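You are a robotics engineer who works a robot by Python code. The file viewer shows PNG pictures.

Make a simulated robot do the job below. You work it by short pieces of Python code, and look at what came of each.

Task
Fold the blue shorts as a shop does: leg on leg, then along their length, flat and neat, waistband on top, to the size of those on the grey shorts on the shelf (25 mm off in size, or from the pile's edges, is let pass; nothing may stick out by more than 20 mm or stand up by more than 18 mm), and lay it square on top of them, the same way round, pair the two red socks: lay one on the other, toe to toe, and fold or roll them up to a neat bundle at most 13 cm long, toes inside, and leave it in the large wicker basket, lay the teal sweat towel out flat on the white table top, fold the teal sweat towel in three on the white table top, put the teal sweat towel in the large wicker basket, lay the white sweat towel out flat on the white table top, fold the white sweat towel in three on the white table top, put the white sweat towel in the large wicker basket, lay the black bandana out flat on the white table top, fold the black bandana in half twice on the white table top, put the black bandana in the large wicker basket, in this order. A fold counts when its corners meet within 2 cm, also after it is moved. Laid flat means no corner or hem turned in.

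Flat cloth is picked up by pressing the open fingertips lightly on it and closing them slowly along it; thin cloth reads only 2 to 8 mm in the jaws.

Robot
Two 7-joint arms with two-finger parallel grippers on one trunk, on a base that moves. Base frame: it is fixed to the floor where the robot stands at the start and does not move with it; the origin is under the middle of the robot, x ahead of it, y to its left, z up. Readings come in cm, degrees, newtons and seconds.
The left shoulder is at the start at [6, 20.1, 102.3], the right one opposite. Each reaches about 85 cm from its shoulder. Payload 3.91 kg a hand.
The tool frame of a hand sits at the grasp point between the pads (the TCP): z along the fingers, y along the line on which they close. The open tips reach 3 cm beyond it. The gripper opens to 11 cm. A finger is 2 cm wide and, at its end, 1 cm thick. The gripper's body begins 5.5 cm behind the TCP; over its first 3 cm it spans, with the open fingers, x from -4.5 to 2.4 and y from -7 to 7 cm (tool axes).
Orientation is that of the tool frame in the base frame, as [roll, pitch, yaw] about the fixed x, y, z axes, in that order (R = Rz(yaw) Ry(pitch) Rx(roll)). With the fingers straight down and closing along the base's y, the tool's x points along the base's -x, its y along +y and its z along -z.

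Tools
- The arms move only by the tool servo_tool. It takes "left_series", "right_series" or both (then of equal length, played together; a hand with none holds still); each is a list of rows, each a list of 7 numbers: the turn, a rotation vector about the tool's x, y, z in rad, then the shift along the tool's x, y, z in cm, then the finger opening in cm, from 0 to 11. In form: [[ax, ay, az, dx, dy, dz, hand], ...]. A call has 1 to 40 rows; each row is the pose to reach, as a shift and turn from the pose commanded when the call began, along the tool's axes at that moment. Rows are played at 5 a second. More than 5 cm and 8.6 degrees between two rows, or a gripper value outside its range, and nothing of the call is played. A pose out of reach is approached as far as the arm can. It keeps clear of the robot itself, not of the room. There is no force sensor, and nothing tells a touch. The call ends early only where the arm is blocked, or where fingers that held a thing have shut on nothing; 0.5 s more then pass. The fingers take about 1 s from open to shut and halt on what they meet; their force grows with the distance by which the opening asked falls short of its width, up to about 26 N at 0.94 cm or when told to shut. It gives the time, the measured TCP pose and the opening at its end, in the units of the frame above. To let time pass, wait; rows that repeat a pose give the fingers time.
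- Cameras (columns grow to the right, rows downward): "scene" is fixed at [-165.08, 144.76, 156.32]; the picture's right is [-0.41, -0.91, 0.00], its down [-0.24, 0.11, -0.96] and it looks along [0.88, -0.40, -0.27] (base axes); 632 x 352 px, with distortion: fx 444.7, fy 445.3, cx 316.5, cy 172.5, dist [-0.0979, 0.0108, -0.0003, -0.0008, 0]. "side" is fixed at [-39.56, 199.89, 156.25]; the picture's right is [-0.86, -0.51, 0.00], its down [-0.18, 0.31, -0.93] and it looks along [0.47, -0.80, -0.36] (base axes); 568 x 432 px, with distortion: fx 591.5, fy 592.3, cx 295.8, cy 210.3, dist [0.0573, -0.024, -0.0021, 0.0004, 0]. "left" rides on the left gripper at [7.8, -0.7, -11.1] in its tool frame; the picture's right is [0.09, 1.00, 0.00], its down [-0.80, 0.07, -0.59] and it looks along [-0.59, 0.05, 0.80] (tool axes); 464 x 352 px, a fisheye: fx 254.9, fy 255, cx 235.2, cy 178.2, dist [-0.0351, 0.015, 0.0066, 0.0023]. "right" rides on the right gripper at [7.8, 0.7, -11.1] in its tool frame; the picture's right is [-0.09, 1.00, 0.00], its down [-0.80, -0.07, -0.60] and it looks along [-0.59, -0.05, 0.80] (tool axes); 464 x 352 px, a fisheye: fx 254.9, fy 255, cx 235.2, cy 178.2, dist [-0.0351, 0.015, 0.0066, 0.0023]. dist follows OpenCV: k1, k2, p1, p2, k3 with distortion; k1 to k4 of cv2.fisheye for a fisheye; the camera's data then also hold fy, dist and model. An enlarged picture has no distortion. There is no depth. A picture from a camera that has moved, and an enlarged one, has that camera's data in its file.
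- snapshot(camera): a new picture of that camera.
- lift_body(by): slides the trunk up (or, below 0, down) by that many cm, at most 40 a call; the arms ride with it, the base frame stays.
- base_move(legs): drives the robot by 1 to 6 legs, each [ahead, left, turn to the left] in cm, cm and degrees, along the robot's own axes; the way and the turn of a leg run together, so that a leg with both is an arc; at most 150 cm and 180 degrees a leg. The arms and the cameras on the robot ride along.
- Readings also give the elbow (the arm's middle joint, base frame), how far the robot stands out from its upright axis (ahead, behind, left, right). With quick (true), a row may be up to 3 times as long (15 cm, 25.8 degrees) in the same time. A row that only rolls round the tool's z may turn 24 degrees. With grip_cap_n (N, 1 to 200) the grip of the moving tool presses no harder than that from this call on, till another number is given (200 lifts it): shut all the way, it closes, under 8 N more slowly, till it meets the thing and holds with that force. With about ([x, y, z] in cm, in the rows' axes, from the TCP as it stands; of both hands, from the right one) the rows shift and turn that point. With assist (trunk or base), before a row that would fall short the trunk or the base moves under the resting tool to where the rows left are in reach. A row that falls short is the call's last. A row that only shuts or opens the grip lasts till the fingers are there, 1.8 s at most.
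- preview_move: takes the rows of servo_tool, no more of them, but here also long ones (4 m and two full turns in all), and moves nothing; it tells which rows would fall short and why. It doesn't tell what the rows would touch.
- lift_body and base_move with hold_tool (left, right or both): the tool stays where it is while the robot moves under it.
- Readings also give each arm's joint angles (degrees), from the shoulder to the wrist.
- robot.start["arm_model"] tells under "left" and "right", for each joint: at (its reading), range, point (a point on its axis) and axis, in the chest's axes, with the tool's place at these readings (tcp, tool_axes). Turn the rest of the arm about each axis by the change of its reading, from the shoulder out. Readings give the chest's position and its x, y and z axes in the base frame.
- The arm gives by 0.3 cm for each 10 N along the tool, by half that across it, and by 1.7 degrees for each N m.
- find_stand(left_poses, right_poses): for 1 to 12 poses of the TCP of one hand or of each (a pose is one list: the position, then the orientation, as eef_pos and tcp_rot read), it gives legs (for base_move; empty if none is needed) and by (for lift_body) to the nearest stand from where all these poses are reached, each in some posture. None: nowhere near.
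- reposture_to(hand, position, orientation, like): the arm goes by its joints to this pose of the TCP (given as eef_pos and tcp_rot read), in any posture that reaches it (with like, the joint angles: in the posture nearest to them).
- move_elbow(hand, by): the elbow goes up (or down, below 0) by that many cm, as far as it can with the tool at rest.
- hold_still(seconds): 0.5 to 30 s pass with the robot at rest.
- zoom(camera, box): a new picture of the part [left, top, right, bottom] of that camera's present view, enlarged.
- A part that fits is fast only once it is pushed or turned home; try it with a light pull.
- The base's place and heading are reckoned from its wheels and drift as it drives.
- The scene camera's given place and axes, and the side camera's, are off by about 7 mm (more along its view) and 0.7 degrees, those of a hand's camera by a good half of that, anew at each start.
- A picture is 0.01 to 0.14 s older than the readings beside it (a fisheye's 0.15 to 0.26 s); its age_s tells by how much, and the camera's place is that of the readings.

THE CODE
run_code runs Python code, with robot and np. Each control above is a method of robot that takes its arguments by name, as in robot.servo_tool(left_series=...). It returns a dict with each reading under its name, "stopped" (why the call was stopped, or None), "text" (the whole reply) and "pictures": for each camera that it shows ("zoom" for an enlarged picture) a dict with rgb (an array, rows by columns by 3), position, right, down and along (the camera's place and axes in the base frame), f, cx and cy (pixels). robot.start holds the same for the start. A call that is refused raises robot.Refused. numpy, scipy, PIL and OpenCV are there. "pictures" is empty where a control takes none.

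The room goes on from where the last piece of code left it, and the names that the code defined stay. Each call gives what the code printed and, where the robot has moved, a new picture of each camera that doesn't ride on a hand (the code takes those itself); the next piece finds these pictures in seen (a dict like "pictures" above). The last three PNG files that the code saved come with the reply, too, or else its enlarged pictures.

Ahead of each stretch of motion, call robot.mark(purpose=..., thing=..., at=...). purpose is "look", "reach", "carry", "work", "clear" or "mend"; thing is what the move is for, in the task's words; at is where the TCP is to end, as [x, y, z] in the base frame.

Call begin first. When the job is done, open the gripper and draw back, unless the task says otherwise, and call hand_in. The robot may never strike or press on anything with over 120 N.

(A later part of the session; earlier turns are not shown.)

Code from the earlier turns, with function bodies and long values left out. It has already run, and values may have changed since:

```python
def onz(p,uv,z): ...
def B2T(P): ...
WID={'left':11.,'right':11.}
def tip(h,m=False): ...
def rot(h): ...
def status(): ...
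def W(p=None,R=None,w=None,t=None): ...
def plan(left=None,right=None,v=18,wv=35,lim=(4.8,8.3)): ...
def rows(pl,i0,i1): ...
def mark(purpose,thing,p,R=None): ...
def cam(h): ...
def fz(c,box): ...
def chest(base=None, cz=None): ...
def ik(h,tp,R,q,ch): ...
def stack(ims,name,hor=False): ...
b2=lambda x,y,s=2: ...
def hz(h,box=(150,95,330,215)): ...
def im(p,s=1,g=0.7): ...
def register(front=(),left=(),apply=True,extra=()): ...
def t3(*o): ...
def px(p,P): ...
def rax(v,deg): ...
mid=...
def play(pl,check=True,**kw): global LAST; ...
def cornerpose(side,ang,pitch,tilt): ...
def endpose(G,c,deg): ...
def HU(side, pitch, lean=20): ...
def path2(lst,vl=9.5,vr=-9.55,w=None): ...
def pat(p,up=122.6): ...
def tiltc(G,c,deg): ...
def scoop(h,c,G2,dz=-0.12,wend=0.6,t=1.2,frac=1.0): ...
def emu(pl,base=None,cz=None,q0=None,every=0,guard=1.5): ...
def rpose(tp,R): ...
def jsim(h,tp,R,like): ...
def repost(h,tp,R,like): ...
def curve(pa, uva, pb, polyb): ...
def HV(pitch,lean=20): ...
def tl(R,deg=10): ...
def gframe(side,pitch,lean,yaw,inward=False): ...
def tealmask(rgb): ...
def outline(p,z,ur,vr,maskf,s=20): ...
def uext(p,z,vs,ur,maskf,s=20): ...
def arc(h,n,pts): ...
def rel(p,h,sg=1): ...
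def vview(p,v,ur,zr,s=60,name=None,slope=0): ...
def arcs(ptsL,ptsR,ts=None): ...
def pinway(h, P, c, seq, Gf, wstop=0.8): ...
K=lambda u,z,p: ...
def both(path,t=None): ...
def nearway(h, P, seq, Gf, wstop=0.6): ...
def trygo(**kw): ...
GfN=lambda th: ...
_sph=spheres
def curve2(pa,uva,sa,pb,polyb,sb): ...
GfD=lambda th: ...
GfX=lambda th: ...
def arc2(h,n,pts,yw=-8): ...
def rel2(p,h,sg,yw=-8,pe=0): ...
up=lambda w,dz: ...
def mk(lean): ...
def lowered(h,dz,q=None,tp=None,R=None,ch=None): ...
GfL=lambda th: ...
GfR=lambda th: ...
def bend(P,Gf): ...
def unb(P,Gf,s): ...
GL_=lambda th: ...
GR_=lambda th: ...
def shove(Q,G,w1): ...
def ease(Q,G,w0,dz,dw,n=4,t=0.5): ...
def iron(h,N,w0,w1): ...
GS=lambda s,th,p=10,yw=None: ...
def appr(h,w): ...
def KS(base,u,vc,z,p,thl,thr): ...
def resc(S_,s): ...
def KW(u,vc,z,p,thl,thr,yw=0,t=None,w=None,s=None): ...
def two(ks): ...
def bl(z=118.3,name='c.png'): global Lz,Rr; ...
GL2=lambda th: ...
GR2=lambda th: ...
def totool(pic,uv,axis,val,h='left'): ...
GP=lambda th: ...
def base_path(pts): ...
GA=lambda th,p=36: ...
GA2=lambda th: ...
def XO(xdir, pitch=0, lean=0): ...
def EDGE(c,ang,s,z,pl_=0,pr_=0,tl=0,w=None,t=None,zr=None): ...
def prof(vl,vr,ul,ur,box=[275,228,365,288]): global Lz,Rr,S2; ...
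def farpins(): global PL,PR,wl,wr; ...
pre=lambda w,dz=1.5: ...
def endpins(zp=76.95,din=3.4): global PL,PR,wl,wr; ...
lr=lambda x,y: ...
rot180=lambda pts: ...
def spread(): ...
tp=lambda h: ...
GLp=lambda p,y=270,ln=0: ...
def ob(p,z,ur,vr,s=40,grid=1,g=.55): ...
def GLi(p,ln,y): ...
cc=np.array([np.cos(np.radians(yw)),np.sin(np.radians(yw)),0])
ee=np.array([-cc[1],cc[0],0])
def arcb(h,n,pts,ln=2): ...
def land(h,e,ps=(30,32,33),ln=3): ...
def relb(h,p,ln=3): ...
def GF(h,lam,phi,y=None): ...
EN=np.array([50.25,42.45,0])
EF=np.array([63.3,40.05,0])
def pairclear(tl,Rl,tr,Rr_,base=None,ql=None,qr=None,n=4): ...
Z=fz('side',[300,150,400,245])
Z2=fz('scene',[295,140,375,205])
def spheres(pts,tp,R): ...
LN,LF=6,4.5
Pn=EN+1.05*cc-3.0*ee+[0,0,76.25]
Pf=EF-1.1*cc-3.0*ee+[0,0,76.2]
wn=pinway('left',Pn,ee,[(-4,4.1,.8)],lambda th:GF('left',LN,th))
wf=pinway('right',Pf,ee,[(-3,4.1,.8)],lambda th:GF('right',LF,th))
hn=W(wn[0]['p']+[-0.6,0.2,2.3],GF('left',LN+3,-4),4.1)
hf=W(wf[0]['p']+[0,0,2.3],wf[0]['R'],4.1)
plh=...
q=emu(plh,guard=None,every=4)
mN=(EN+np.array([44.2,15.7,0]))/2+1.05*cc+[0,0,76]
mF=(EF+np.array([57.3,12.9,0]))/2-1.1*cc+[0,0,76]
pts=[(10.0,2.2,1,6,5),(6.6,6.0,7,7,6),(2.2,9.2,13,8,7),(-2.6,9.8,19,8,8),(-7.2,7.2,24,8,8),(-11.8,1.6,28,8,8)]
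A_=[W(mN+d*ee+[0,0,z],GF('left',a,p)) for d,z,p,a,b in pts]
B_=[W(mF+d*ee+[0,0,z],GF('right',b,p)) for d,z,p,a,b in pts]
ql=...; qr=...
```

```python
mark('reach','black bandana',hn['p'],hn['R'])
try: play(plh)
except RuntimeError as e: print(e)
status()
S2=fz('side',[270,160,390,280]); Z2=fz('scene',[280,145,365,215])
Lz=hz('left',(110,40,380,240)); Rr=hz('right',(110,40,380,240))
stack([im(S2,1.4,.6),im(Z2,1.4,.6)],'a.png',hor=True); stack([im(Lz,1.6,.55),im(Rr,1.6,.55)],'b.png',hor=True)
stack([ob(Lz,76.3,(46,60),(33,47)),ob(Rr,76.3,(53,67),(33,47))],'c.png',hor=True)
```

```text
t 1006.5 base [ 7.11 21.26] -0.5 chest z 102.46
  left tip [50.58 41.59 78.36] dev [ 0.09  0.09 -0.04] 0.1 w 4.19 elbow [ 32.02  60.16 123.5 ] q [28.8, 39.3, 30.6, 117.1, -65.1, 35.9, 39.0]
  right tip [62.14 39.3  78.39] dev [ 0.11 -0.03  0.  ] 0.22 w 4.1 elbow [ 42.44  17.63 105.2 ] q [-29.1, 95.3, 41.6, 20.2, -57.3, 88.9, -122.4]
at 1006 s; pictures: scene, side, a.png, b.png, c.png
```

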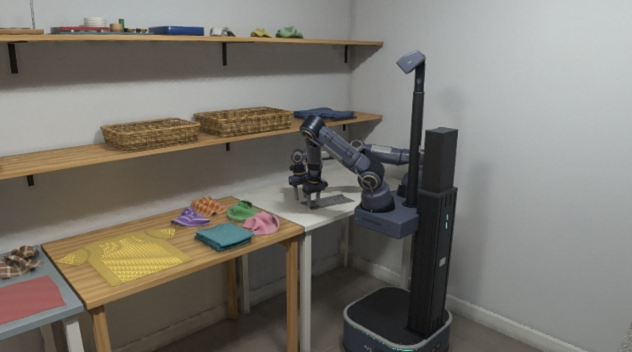

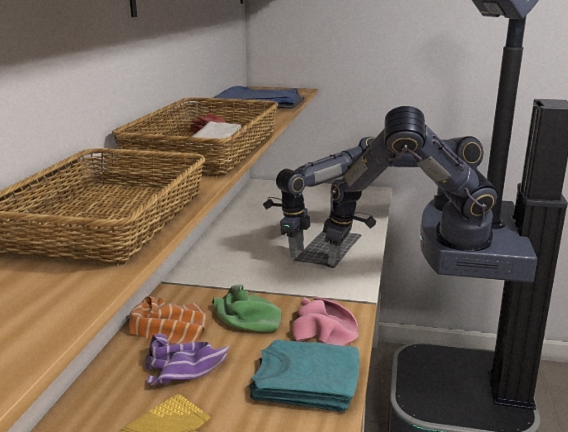

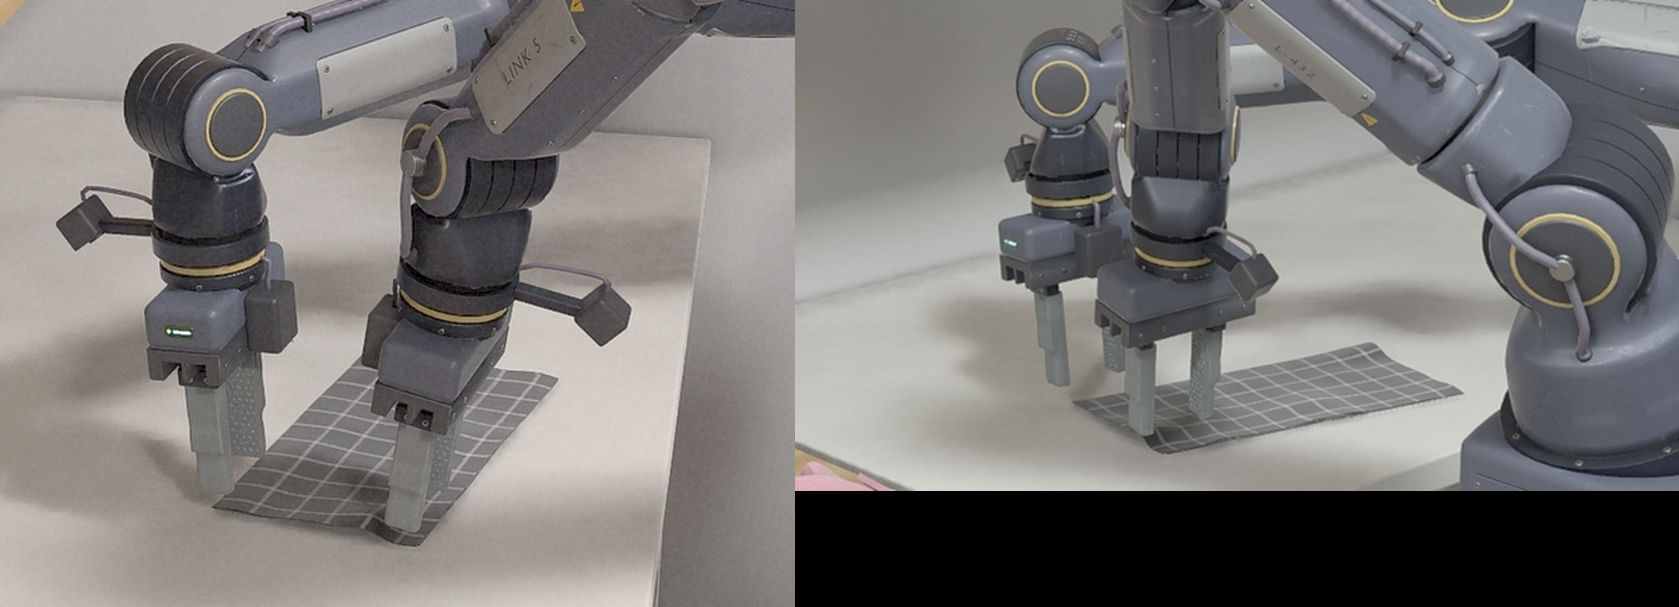

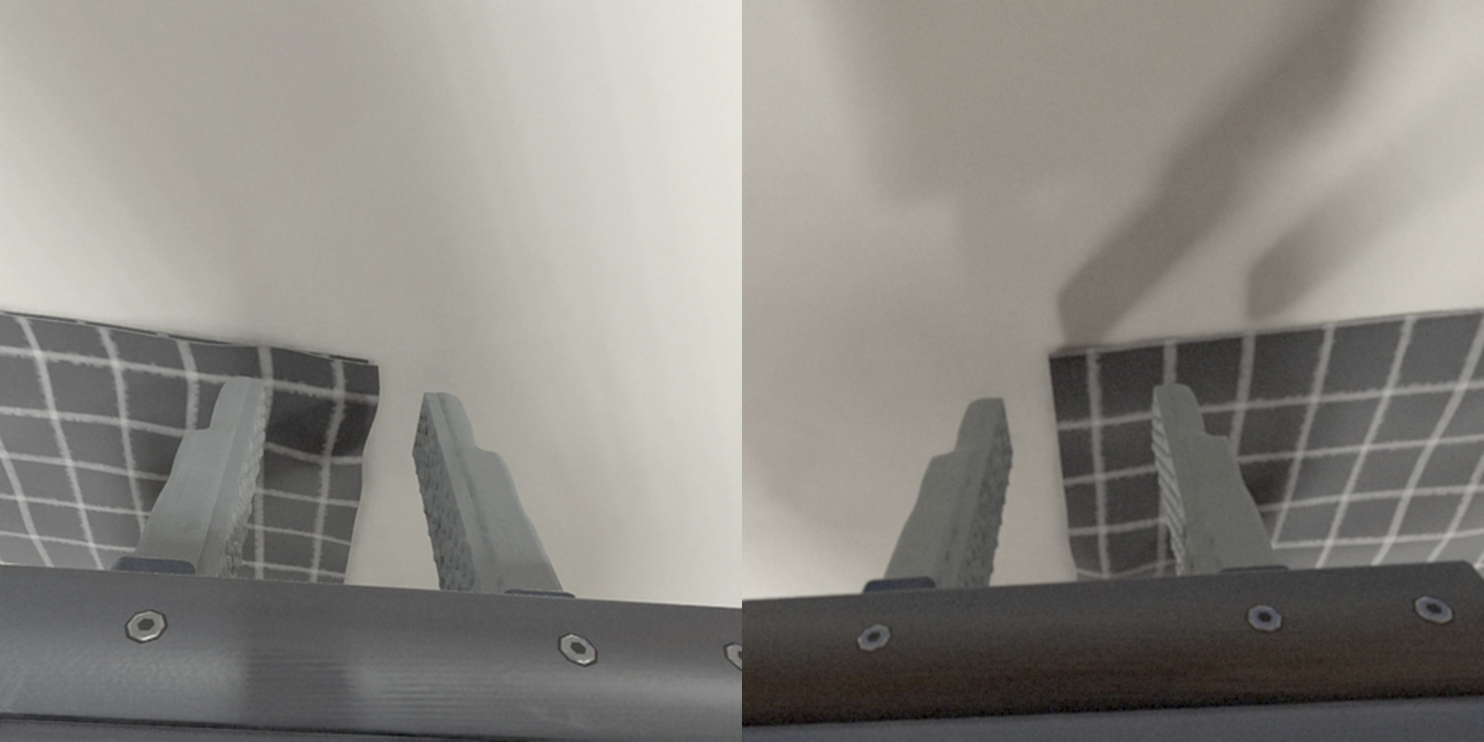

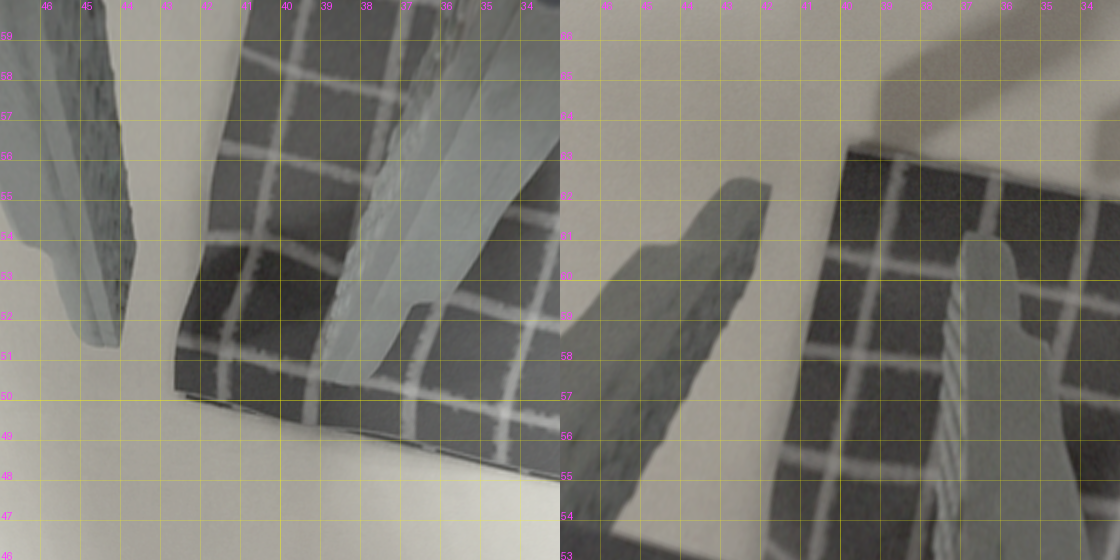

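```python
LN,LF=4.5,3.5
Pn=np.array([50.55,39.35,76.17]); Pf=np.array([61.5,37.2,76.12])
wn=pinway('left',Pn,ee,[(-3.2,4.1,.9)],lambda th:GF('left',LN,th)); wf=pinway('right',Pf,ee,[(-2.5,4.1,.9)],lambda th:GF('right',LF,th))
pl=plan(left=wn,right=wf); emu(pl,guard=0.8)
mark('reach','black bandana',wn[0]['p'],wn[0]['R'])
try: play(pl)
except RuntimeError as e: print(e)
status()
S2=fz('side',[285,235,345,275]); Z2=fz('scene',[292,185,332,212])
Lz=hz('left',(150,60,330,200)); Rr=hz('right',(150,60,330,200))
stack([im(S2,1.4,.6),im(Z2,1.4,.6)],'a.png',hor=True); stack([im(Lz,1.6,.55),im(Rr,1.6,.55)],'b.png',hor=True)
```

```text
left rows 7 q [ 27.  45.  29. 112. -64.  40.  38.] elbow [ 35.  60. 121.] wrist [49. 43. 99.] err 0.01 {'table': 7.9}
right rows 7 q [ -27.   96.   41.   24.  -58.   85. -121.] elbow [ 43.  17. 104.] wrist [64. 40. 99.] err 0.01 {'shelf': 6.2, 'table': 7.9}
arm-arm 1.8
t 1008.3 base [ 7.1  21.26] -0.5 chest z 102.48
  left tip [51.01 41.39 76.21] dev [0.05 0.04 0.16] 0.23 w 4.18 elbow [ 34.52  59.67 121.5 ] q [26.2, 44.6, 28.8, 112.4, -64.0, 40.4, 37.9]
  right tip [61.99 39.21 76.16] dev [0.08 0.   0.13] 0.23 w 4.1 elbow [ 42.95  16.77 104.8 ] q [-27.2, 95.4, 40.6, 25.1, -57.8, 84.4, -120.2]
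at 1008 s; pictures: scene, side, a.png, b.png
```

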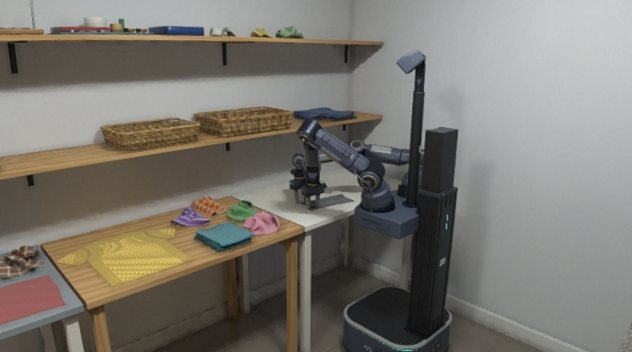

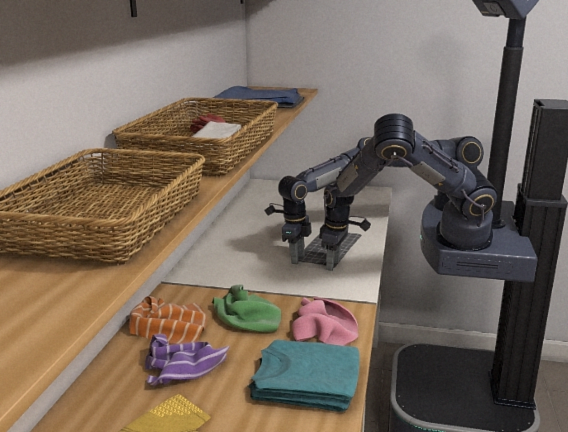

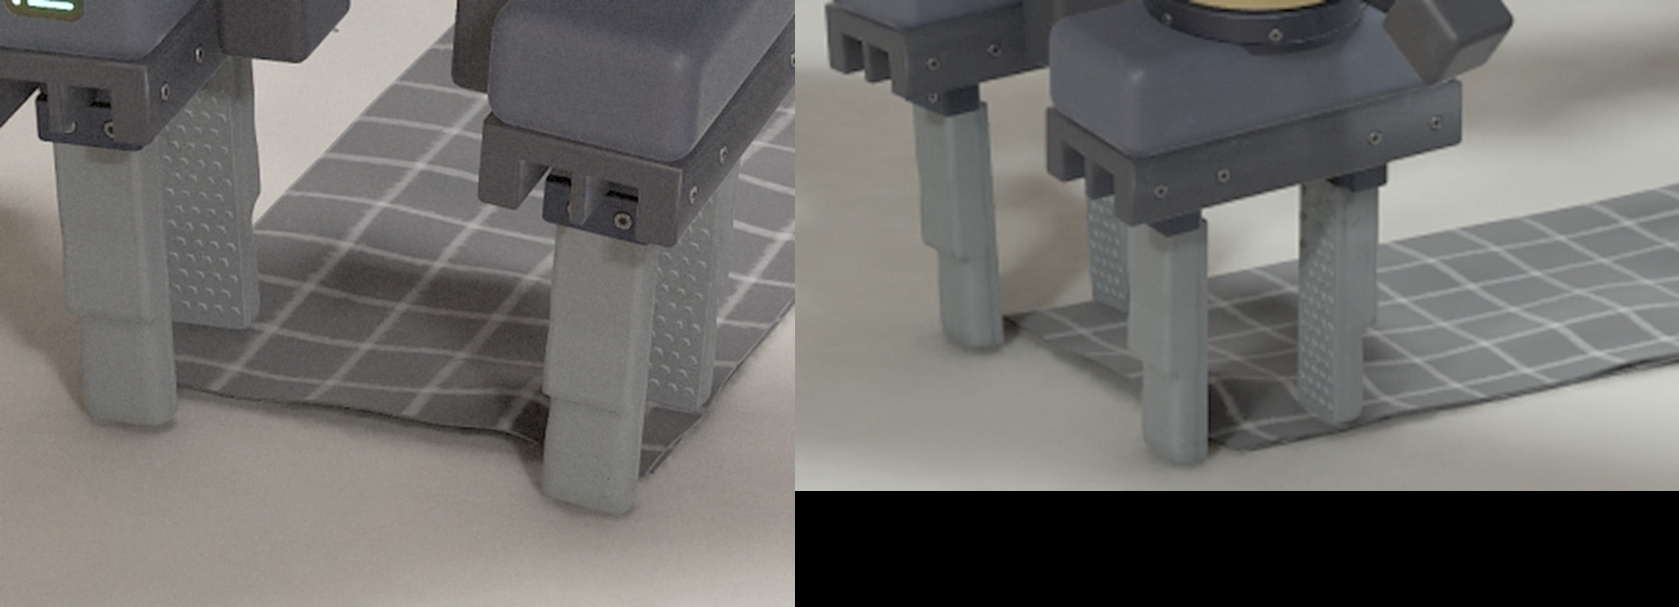

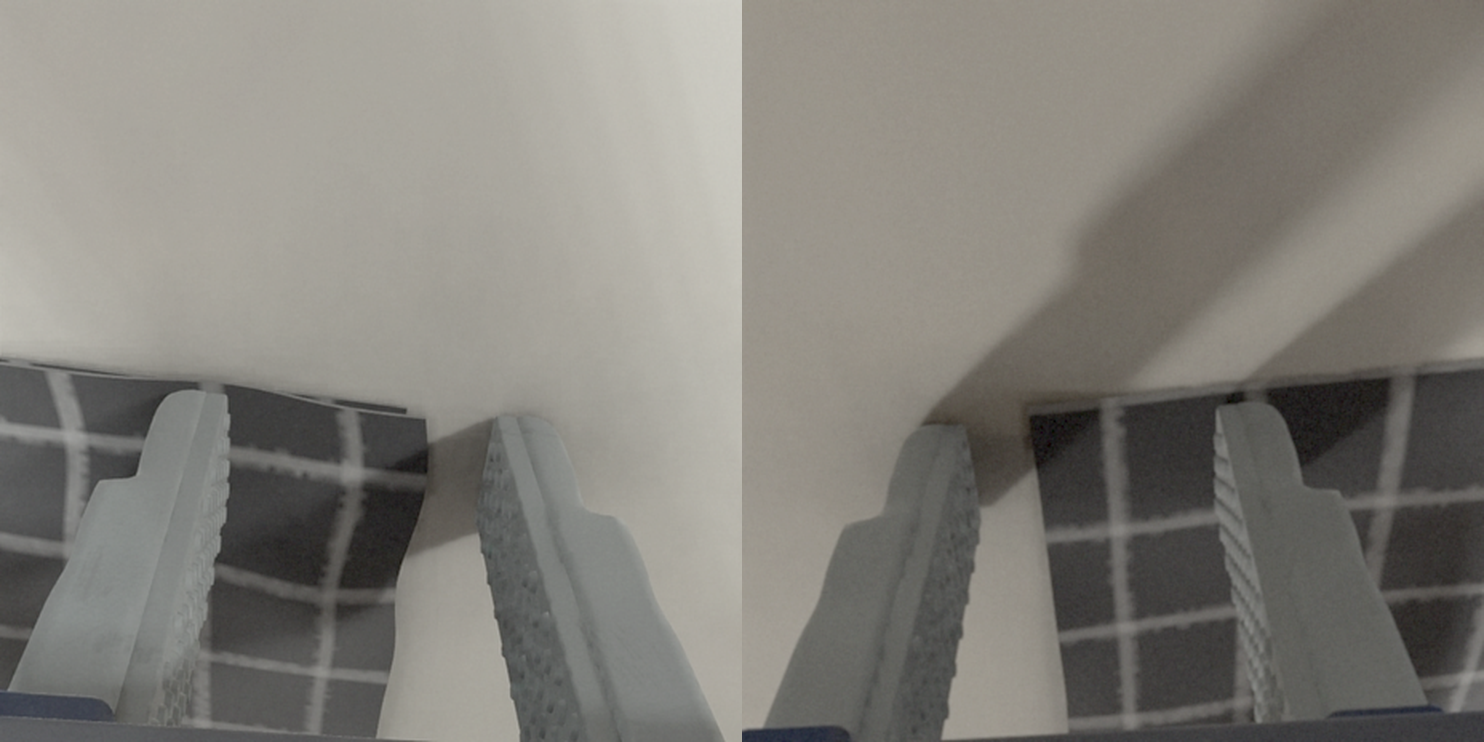

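```python
Pn[2]=76.06; Pf[2]=76.02
wn=pinway('left',Pn,ee,[(-3.2,3.0,.6),(-3.2,2.0,.6),(-3,.9,.6),(-3,0,.6)],lambda th:GF('left',LN,th),wstop=.55)
wf=pinway('right',Pf,ee,[(-2.7,3.0,.6),(-2.7,2.0,.6),(-2.7,.9,.6),(-2.7,0,.6)],lambda th:GF('right',LF,th),wstop=.55)
pl=plan(left=wn,right=wf); emu(pl,guard=0.8)
try: play(pl)
except RuntimeError as e: print(e)
status()
S2=fz('side',[285,235,345,275]); Z2=fz('scene',[292,185,332,212])
Lz=hz('left',(150,60,330,200)); Rr=hz('right',(150,60,330,200))
stack([im(S2,1.4,.6),im(Z2,1.4,.6)],'a.png',hor=True); stack([im(Lz,1.6,.55),im(Rr,1.6,.55)],'b.png',hor=True)
```

```text
left rows 14 q [ 24.  46.  28. 113. -65.  40.  42.] elbow [ 35.  59. 121.] wrist [49. 41. 99.] err 0.03 {'table': 7.8}
right rows 14 q [ -24.   93.   40.   33.  -58.   82. -118.] elbow [ 44.  15. 106.] wrist [63. 38. 99.] err 0.03 {'table': 7.8}
arm-arm 1.8
STOPPED: stopped in row 12 (right hand): the held thing left the tool; the commanded pose is now the measured one
t: 1011.8
left_eef_pos: [32.27, 56.06, 79.2]
left_tcp_rot: [-176.9, 4.2, -168.7]
left_width: 0.28
left_joint angles: [24.2, 45.3, 29.2, 112.8, -64.7, 40.8, 41.1]
left_elbow: [10.8, 67.7, 121.4]
right_eef_pos: [43.69, 58.22, 79.18]
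right_tcp_rot: [177.3, 3.5, 10.8]
right_width: 0.23
right_joint angles: [-23.1, 92.8, 43.3, 33.0, -61.2, 83.4, -117.1]
right_elbow: [36.1, 29.7, 105.5]
left joints allow a turn about the tool's z of: [170.0, -170.0]
right joints allow a turn about the tool's z of: [300.0, -50.0]
trunk travel left (down, up): [-46.9, 12.1]
robot x, y, heading: [-0.72, 22.13, 21.9]
stands out: [66.0, 29.0, 45.0, 29.0]
chest position: [-0.72, 22.58, 102.44]
chest axes: [[0.9262, 0.377, -0.0024], [-0.377, 0.9262, -0.0012], [0.0018, 0.002, 1.0]]
stopped in row 12 (right hand): the held thing left the tool; the commanded pose is now the measured one
stopped
t 1011.8 base [ 7.11 21.26] -0.6 chest z 102.44
  left tip [50.76 39.78 76.21] dev [0. 0. 0.] 0.0 w 0.28 elbow [ 35.2   58.95 121.4 ] q [24.2, 45.3, 29.2, 112.8, -64.7, 40.8, 41.1]
  right tip [61.75 37.5  76.19] dev [0. 0. 0.] 0.0 w 0.23 elbow [ 44.03  14.16 105.5 ] q [-23.1, 92.8, 43.3, 33.0, -61.2, 83.4, -117.1]
at 1012 s; pictures: scene, side, a.png, b.png
```

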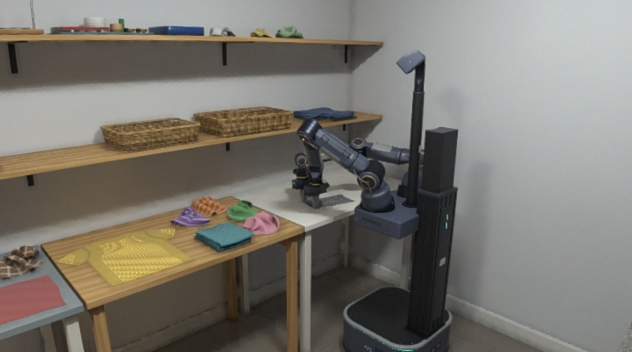

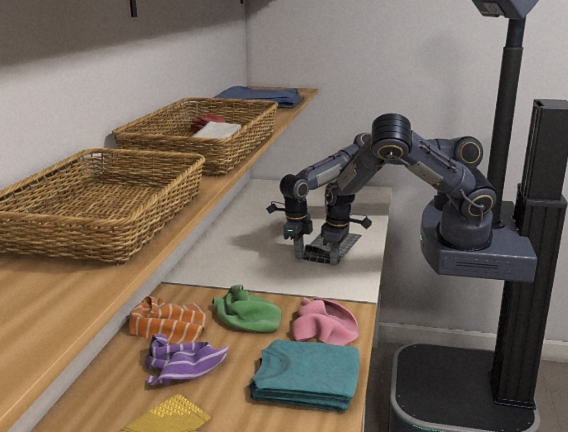

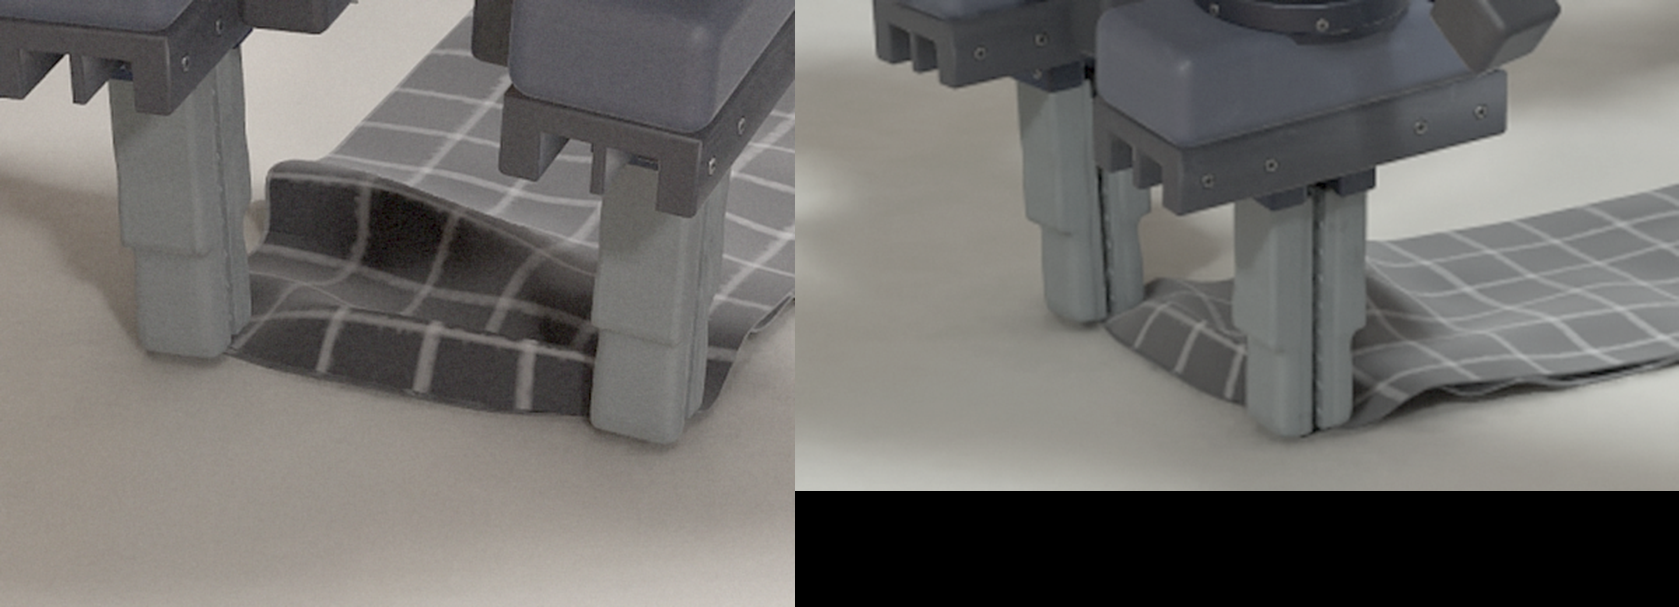

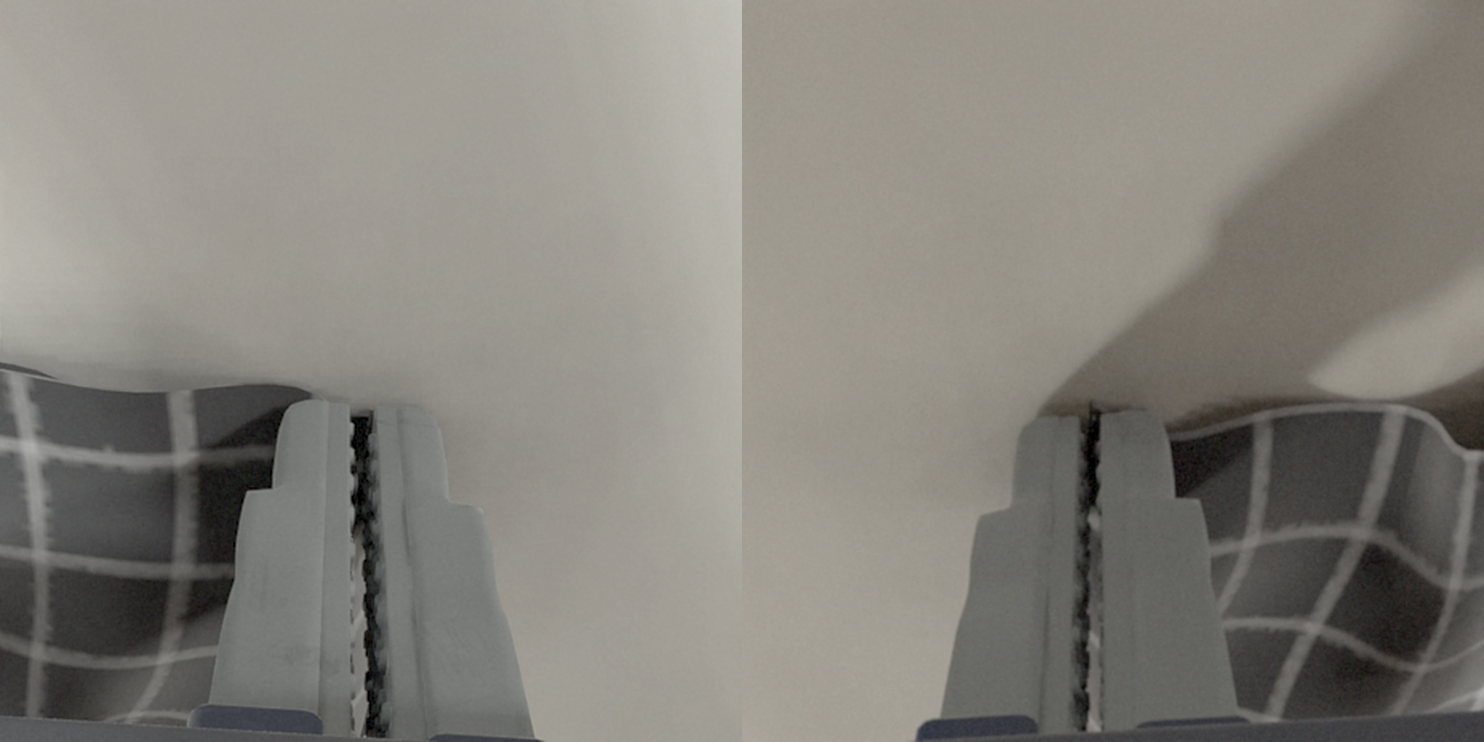

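```python
print(WID)
S2=fz('side',[290,243,320,266]); S3=fz('side',[315,247,345,270]); Z2=fz('scene',[298,194,324,210])
Lz=hz('left',(205,105,275,175)); Rr=hz('right',(205,105,275,175))
stack([im(S2,1.3,.5),im(S3,1.3,.5)],'a.png',hor=True); stack([im(Lz,1.5,.45),im(Rr,1.5,.45)],'b.png',hor=True); im(Z2,1.8,.5).save('c.png')
```

```text
{'left': 0.0, 'right': 0.0}
at 1012 s; pictures: a.png, b.png, c.png
```

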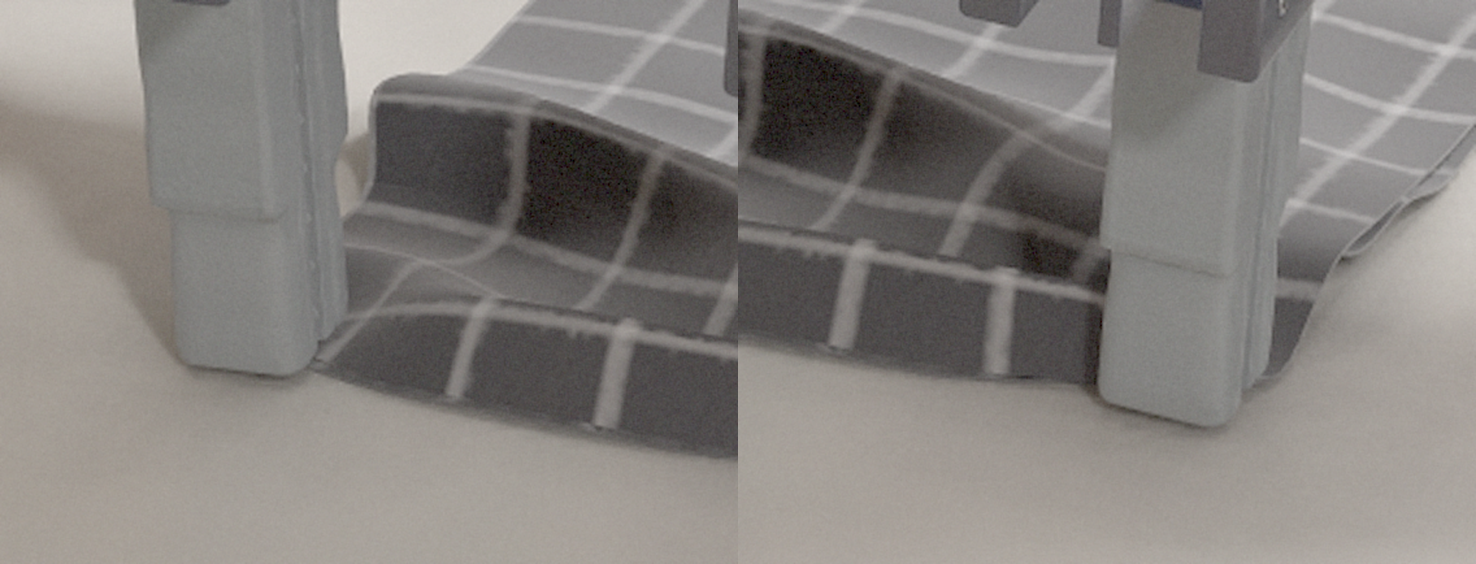

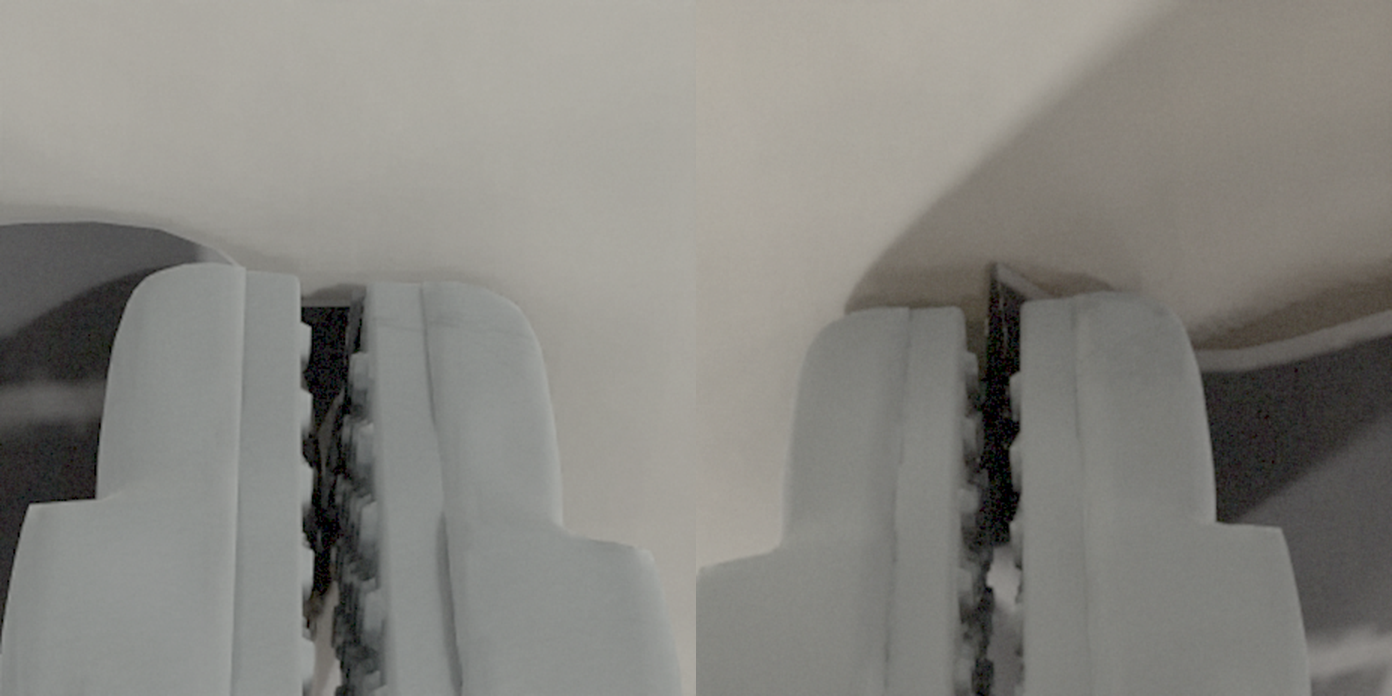

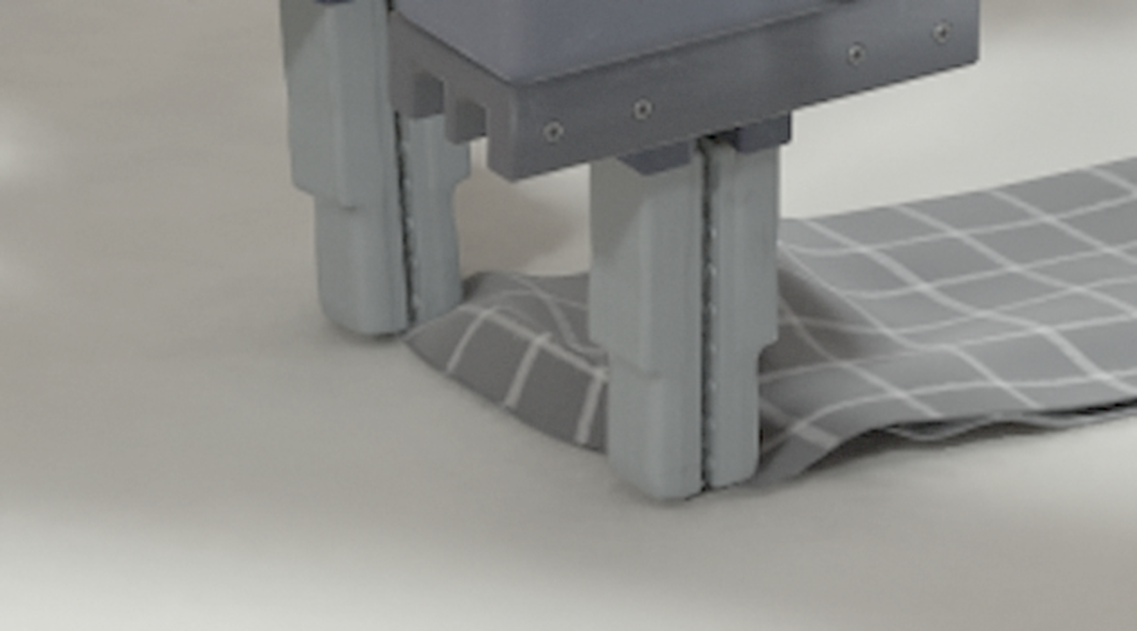

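```python
pR=tip('right')+[0,0,1.9]-0.5*cc
mark('mend','black bandana',pR,rot('right'))
pl=plan(left=[W(w=0,t=.5),W(tip('left')+[0,0,0.5],GF('left',LN+2,-2),0,.8)],right=[W(tip('right')+[0,0,0.9],None,1.2,.5),W(pR,GF('right',LF+1,0),3.8,.8)]); emu(pl,guard=0.8)
try: play(pl)
except RuntimeError as e: print(e)
status()
S2=fz('side',[285,235,345,275]); Z2=fz('scene',[292,185,332,212])
Lz=hz('left',(150,60,330,200)); Rr=hz('right',(150,60,330,200))
stack([im(S2,1.4,.55),im(Z2,1.4,.55)],'a.png',hor=True); stack([im(Lz,1.6,.5),im(Rr,1.6,.5)],'b.png',hor=True)
```

```text
left rows 9 q [ 23.  44.  28. 115. -68.  39.  45.] elbow [ 35.  59. 122.] wrist [ 48.  41. 100.] err 0.01 {}
right rows 9 q [ -21.   90.   45.   38.  -60.   82. -116.] elbow [ 45.  13. 107.] wrist [ 63.  37. 102.] err 0.01 {'shelf': 6.6}
arm-arm 2.1
t 1014.4 base [ 7.11 21.26] -0.5 chest z 102.46
  left tip [50.76 39.8  76.65] dev [-0.    0.02 -0.06] 0.17 w 0.2 elbow [ 34.75  58.38 122.3 ] q [22.8, 43.7, 27.9, 114.9, -67.9, 38.7, 44.9]
  right tip [61.18 37.63 78.05] dev [-0.08  0.03 -0.04] 0.1 w 3.89 elbow [ 44.56  12.32 107.1 ] q [-20.9, 89.2, 44.4, 38.9, -59.9, 81.7, -115.4]
at 1014 s; pictures: scene, side, a.png, b.png
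```

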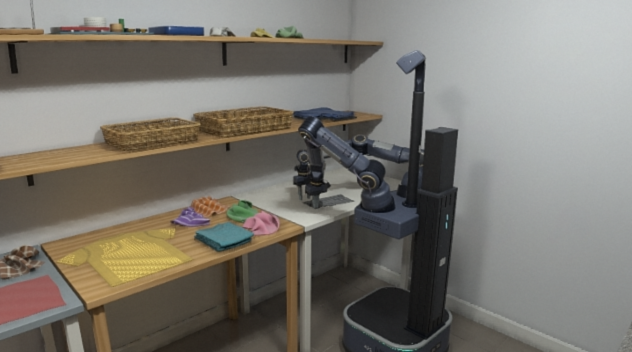

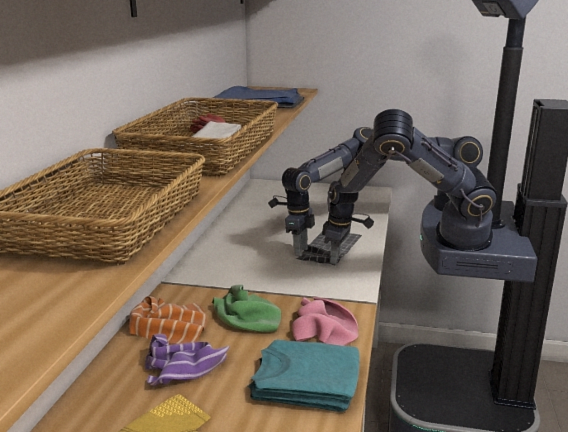

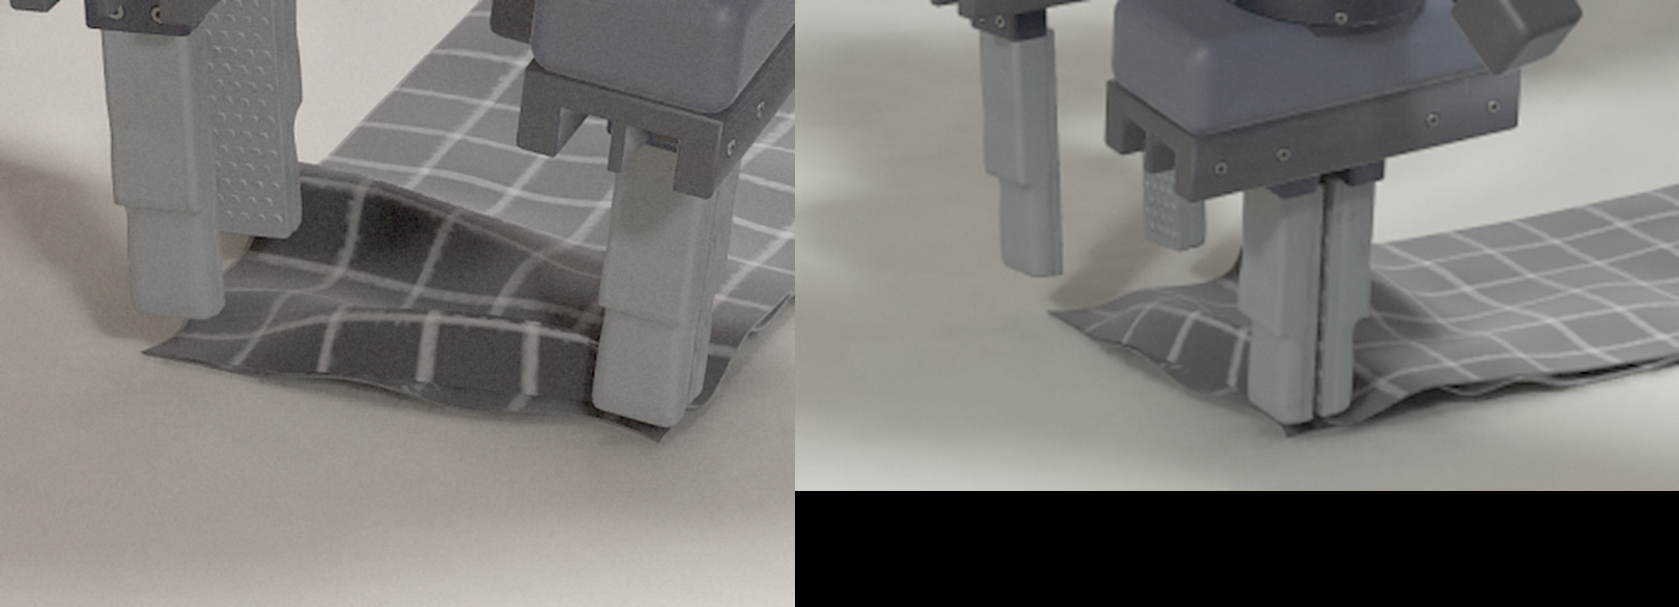

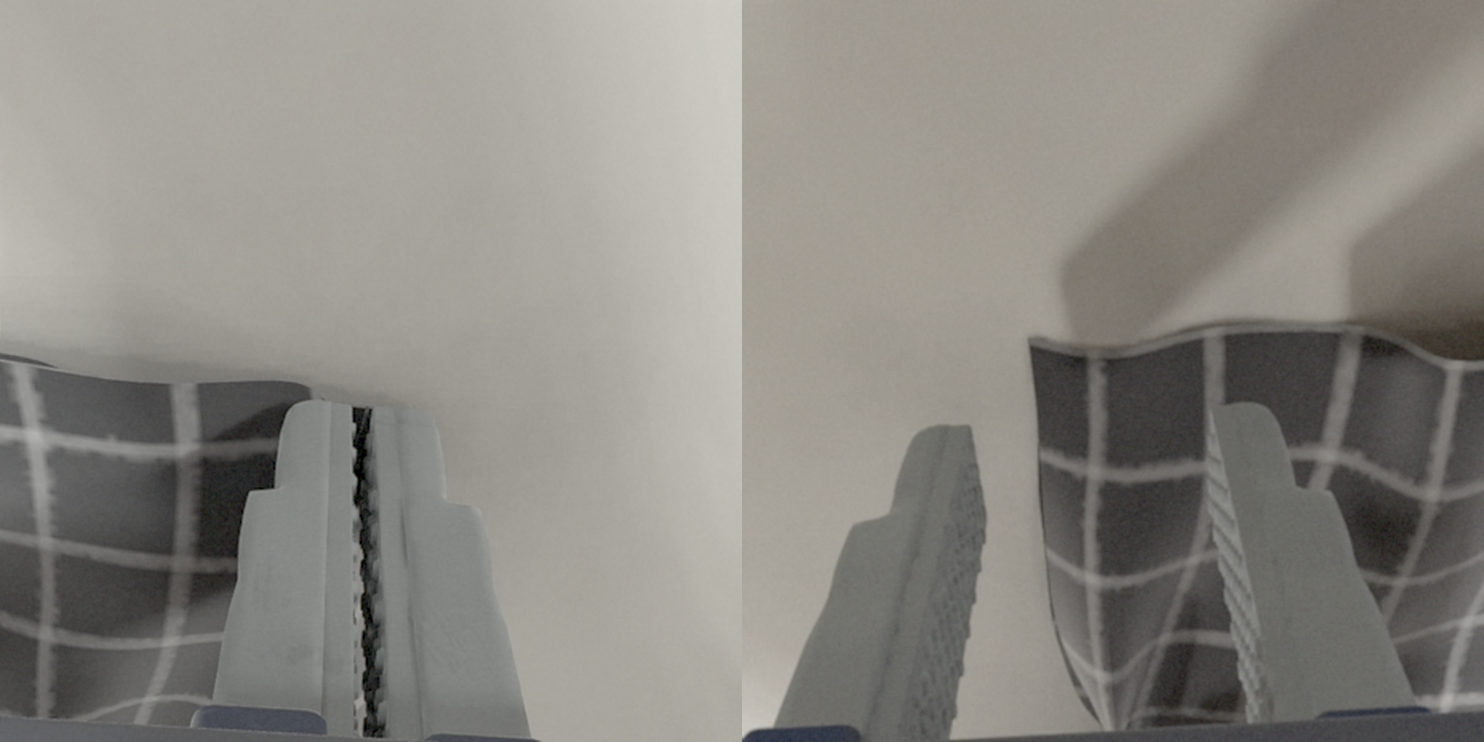

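```python
S2=fz('side',[290,243,320,266]); S3=fz('side',[316,252,340,270]); Z2=fz('scene',[306,198,326,210])
stack([im(S2,1.3,.45),im(S3,1.3,.45)],'a.png',hor=True); im(Z2,1.8,.45).save('c.png')
Rr2=hz('right',(190,110,300,230)); im(Rr2,1.8,.45).save('b.png')
```

```text
at 1014 s; pictures: a.png, c.png, b.png
```

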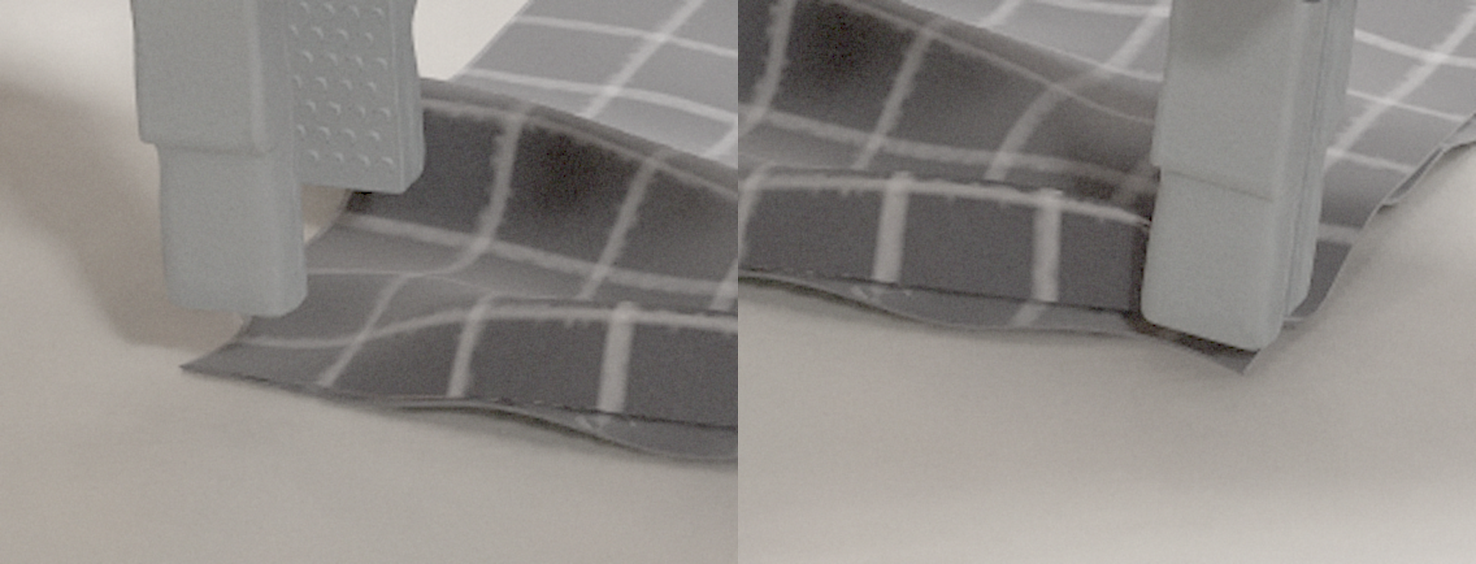

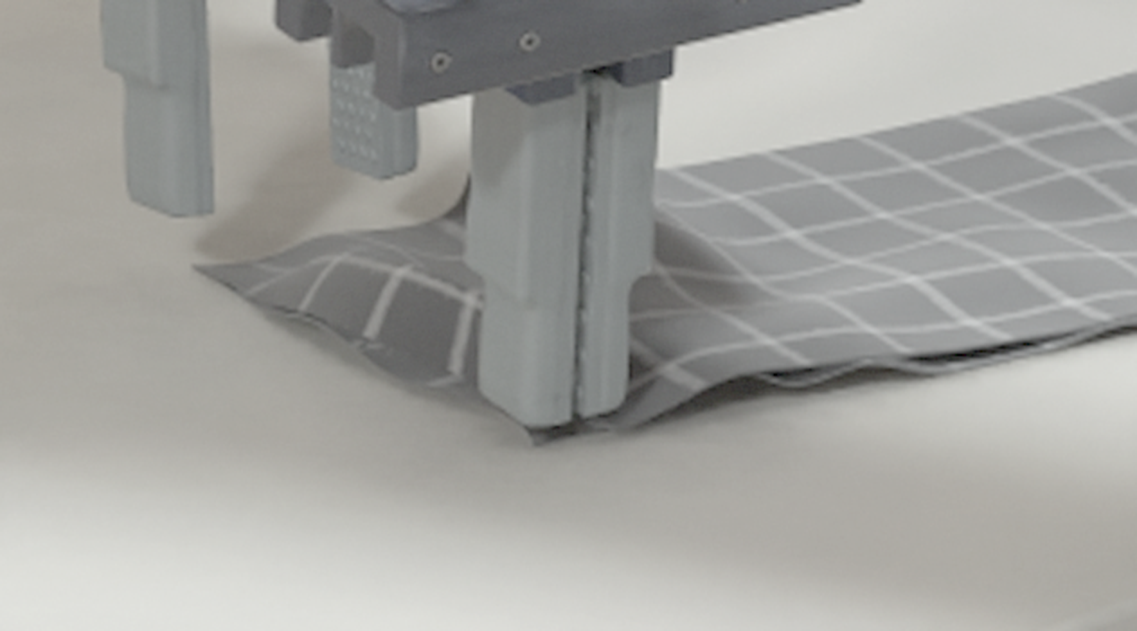

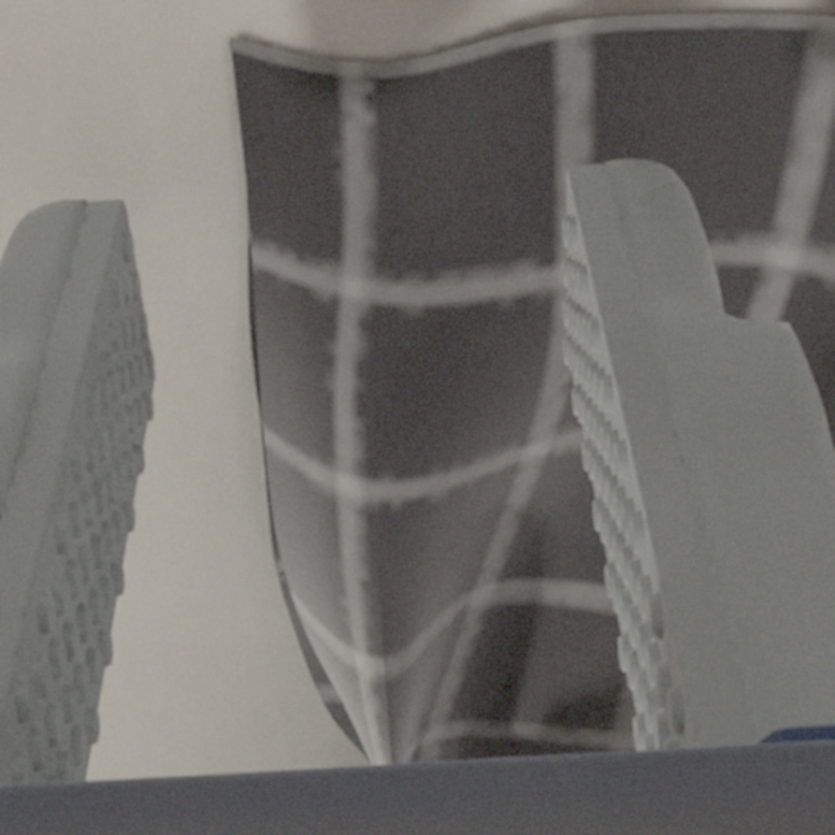

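```python
print('far corner',t3((S2,b2(180,368,1.3)),(Z2,b2(192,265,1.8)),(Rr2,b2(231,38,1.8))))
print('edge line1',t3((S2,b2(322,387,1.3)),(Z2,b2(250,298,1.8)),(Rr2,b2(251,250,1.8))))
print('edge line2',t3((S2,b2(455,397,1.3)),(Z2,b2(303,310,1.8)),(Rr2,b2(265,435,1.8))))
print('x11',t3((S2,b2(355,343,1.3)),(Rr2,b2(352,288,1.8))),'x12',t3((S2,b2(482,303,1.3)),(Rr2,b2(347,487,1.8))))
print('crease1',t3((S2,b2(228,343,1.3)),(Rr2,b2(355,68,1.8))))
print('bottom near corner',t3((S3,b2(1245-738,374,1.3)),(Z2,b2(535,446,1.8))), B2T(onz(S3,np.array([b2(1245-738,374,1.3)]),76.1)))
Sf=fz('side',[280,215,375,278]); A=ob(Sf,76.2,(40,68),(8,46),s=24,grid=2); A.save('a.png')
Zf=fz('scene',[295,188,355,214]); im(Zf,2.2,.5).save('b.png')
Lc=cam('left'); Rc=cam('right'); stack([im(Lc,1.6,.55),im(Rc,1.6,.55)],'c.png',hor=True)
```

```text
far corner (array([62.7 , 38.36, 75.9 ]), [0.07, 0.04, 0.05])
edge line1 (array([60.34, 38.92, 75.99]), [0.08, 0.05, 0.04])
edge line2 (array([58.15, 39.48, 76.38]), [0.02, 0.01, 0.01])
x11 (array([59.92, 37.94, 76.42]), [0.05, 0.05]) x12 (array([57.95, 38.51, 77.47]), [0.07, 0.07])
crease1 (array([62.08, 37.26, 75.87]), [0.0, 0.0])
bottom near corner (array([50.04, 40.72, 75.92]), [0.01, 0.01]) [[50.01 41.07 76.1 ]]
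at 1014 s; pictures: a.png, b.png, c.png
```

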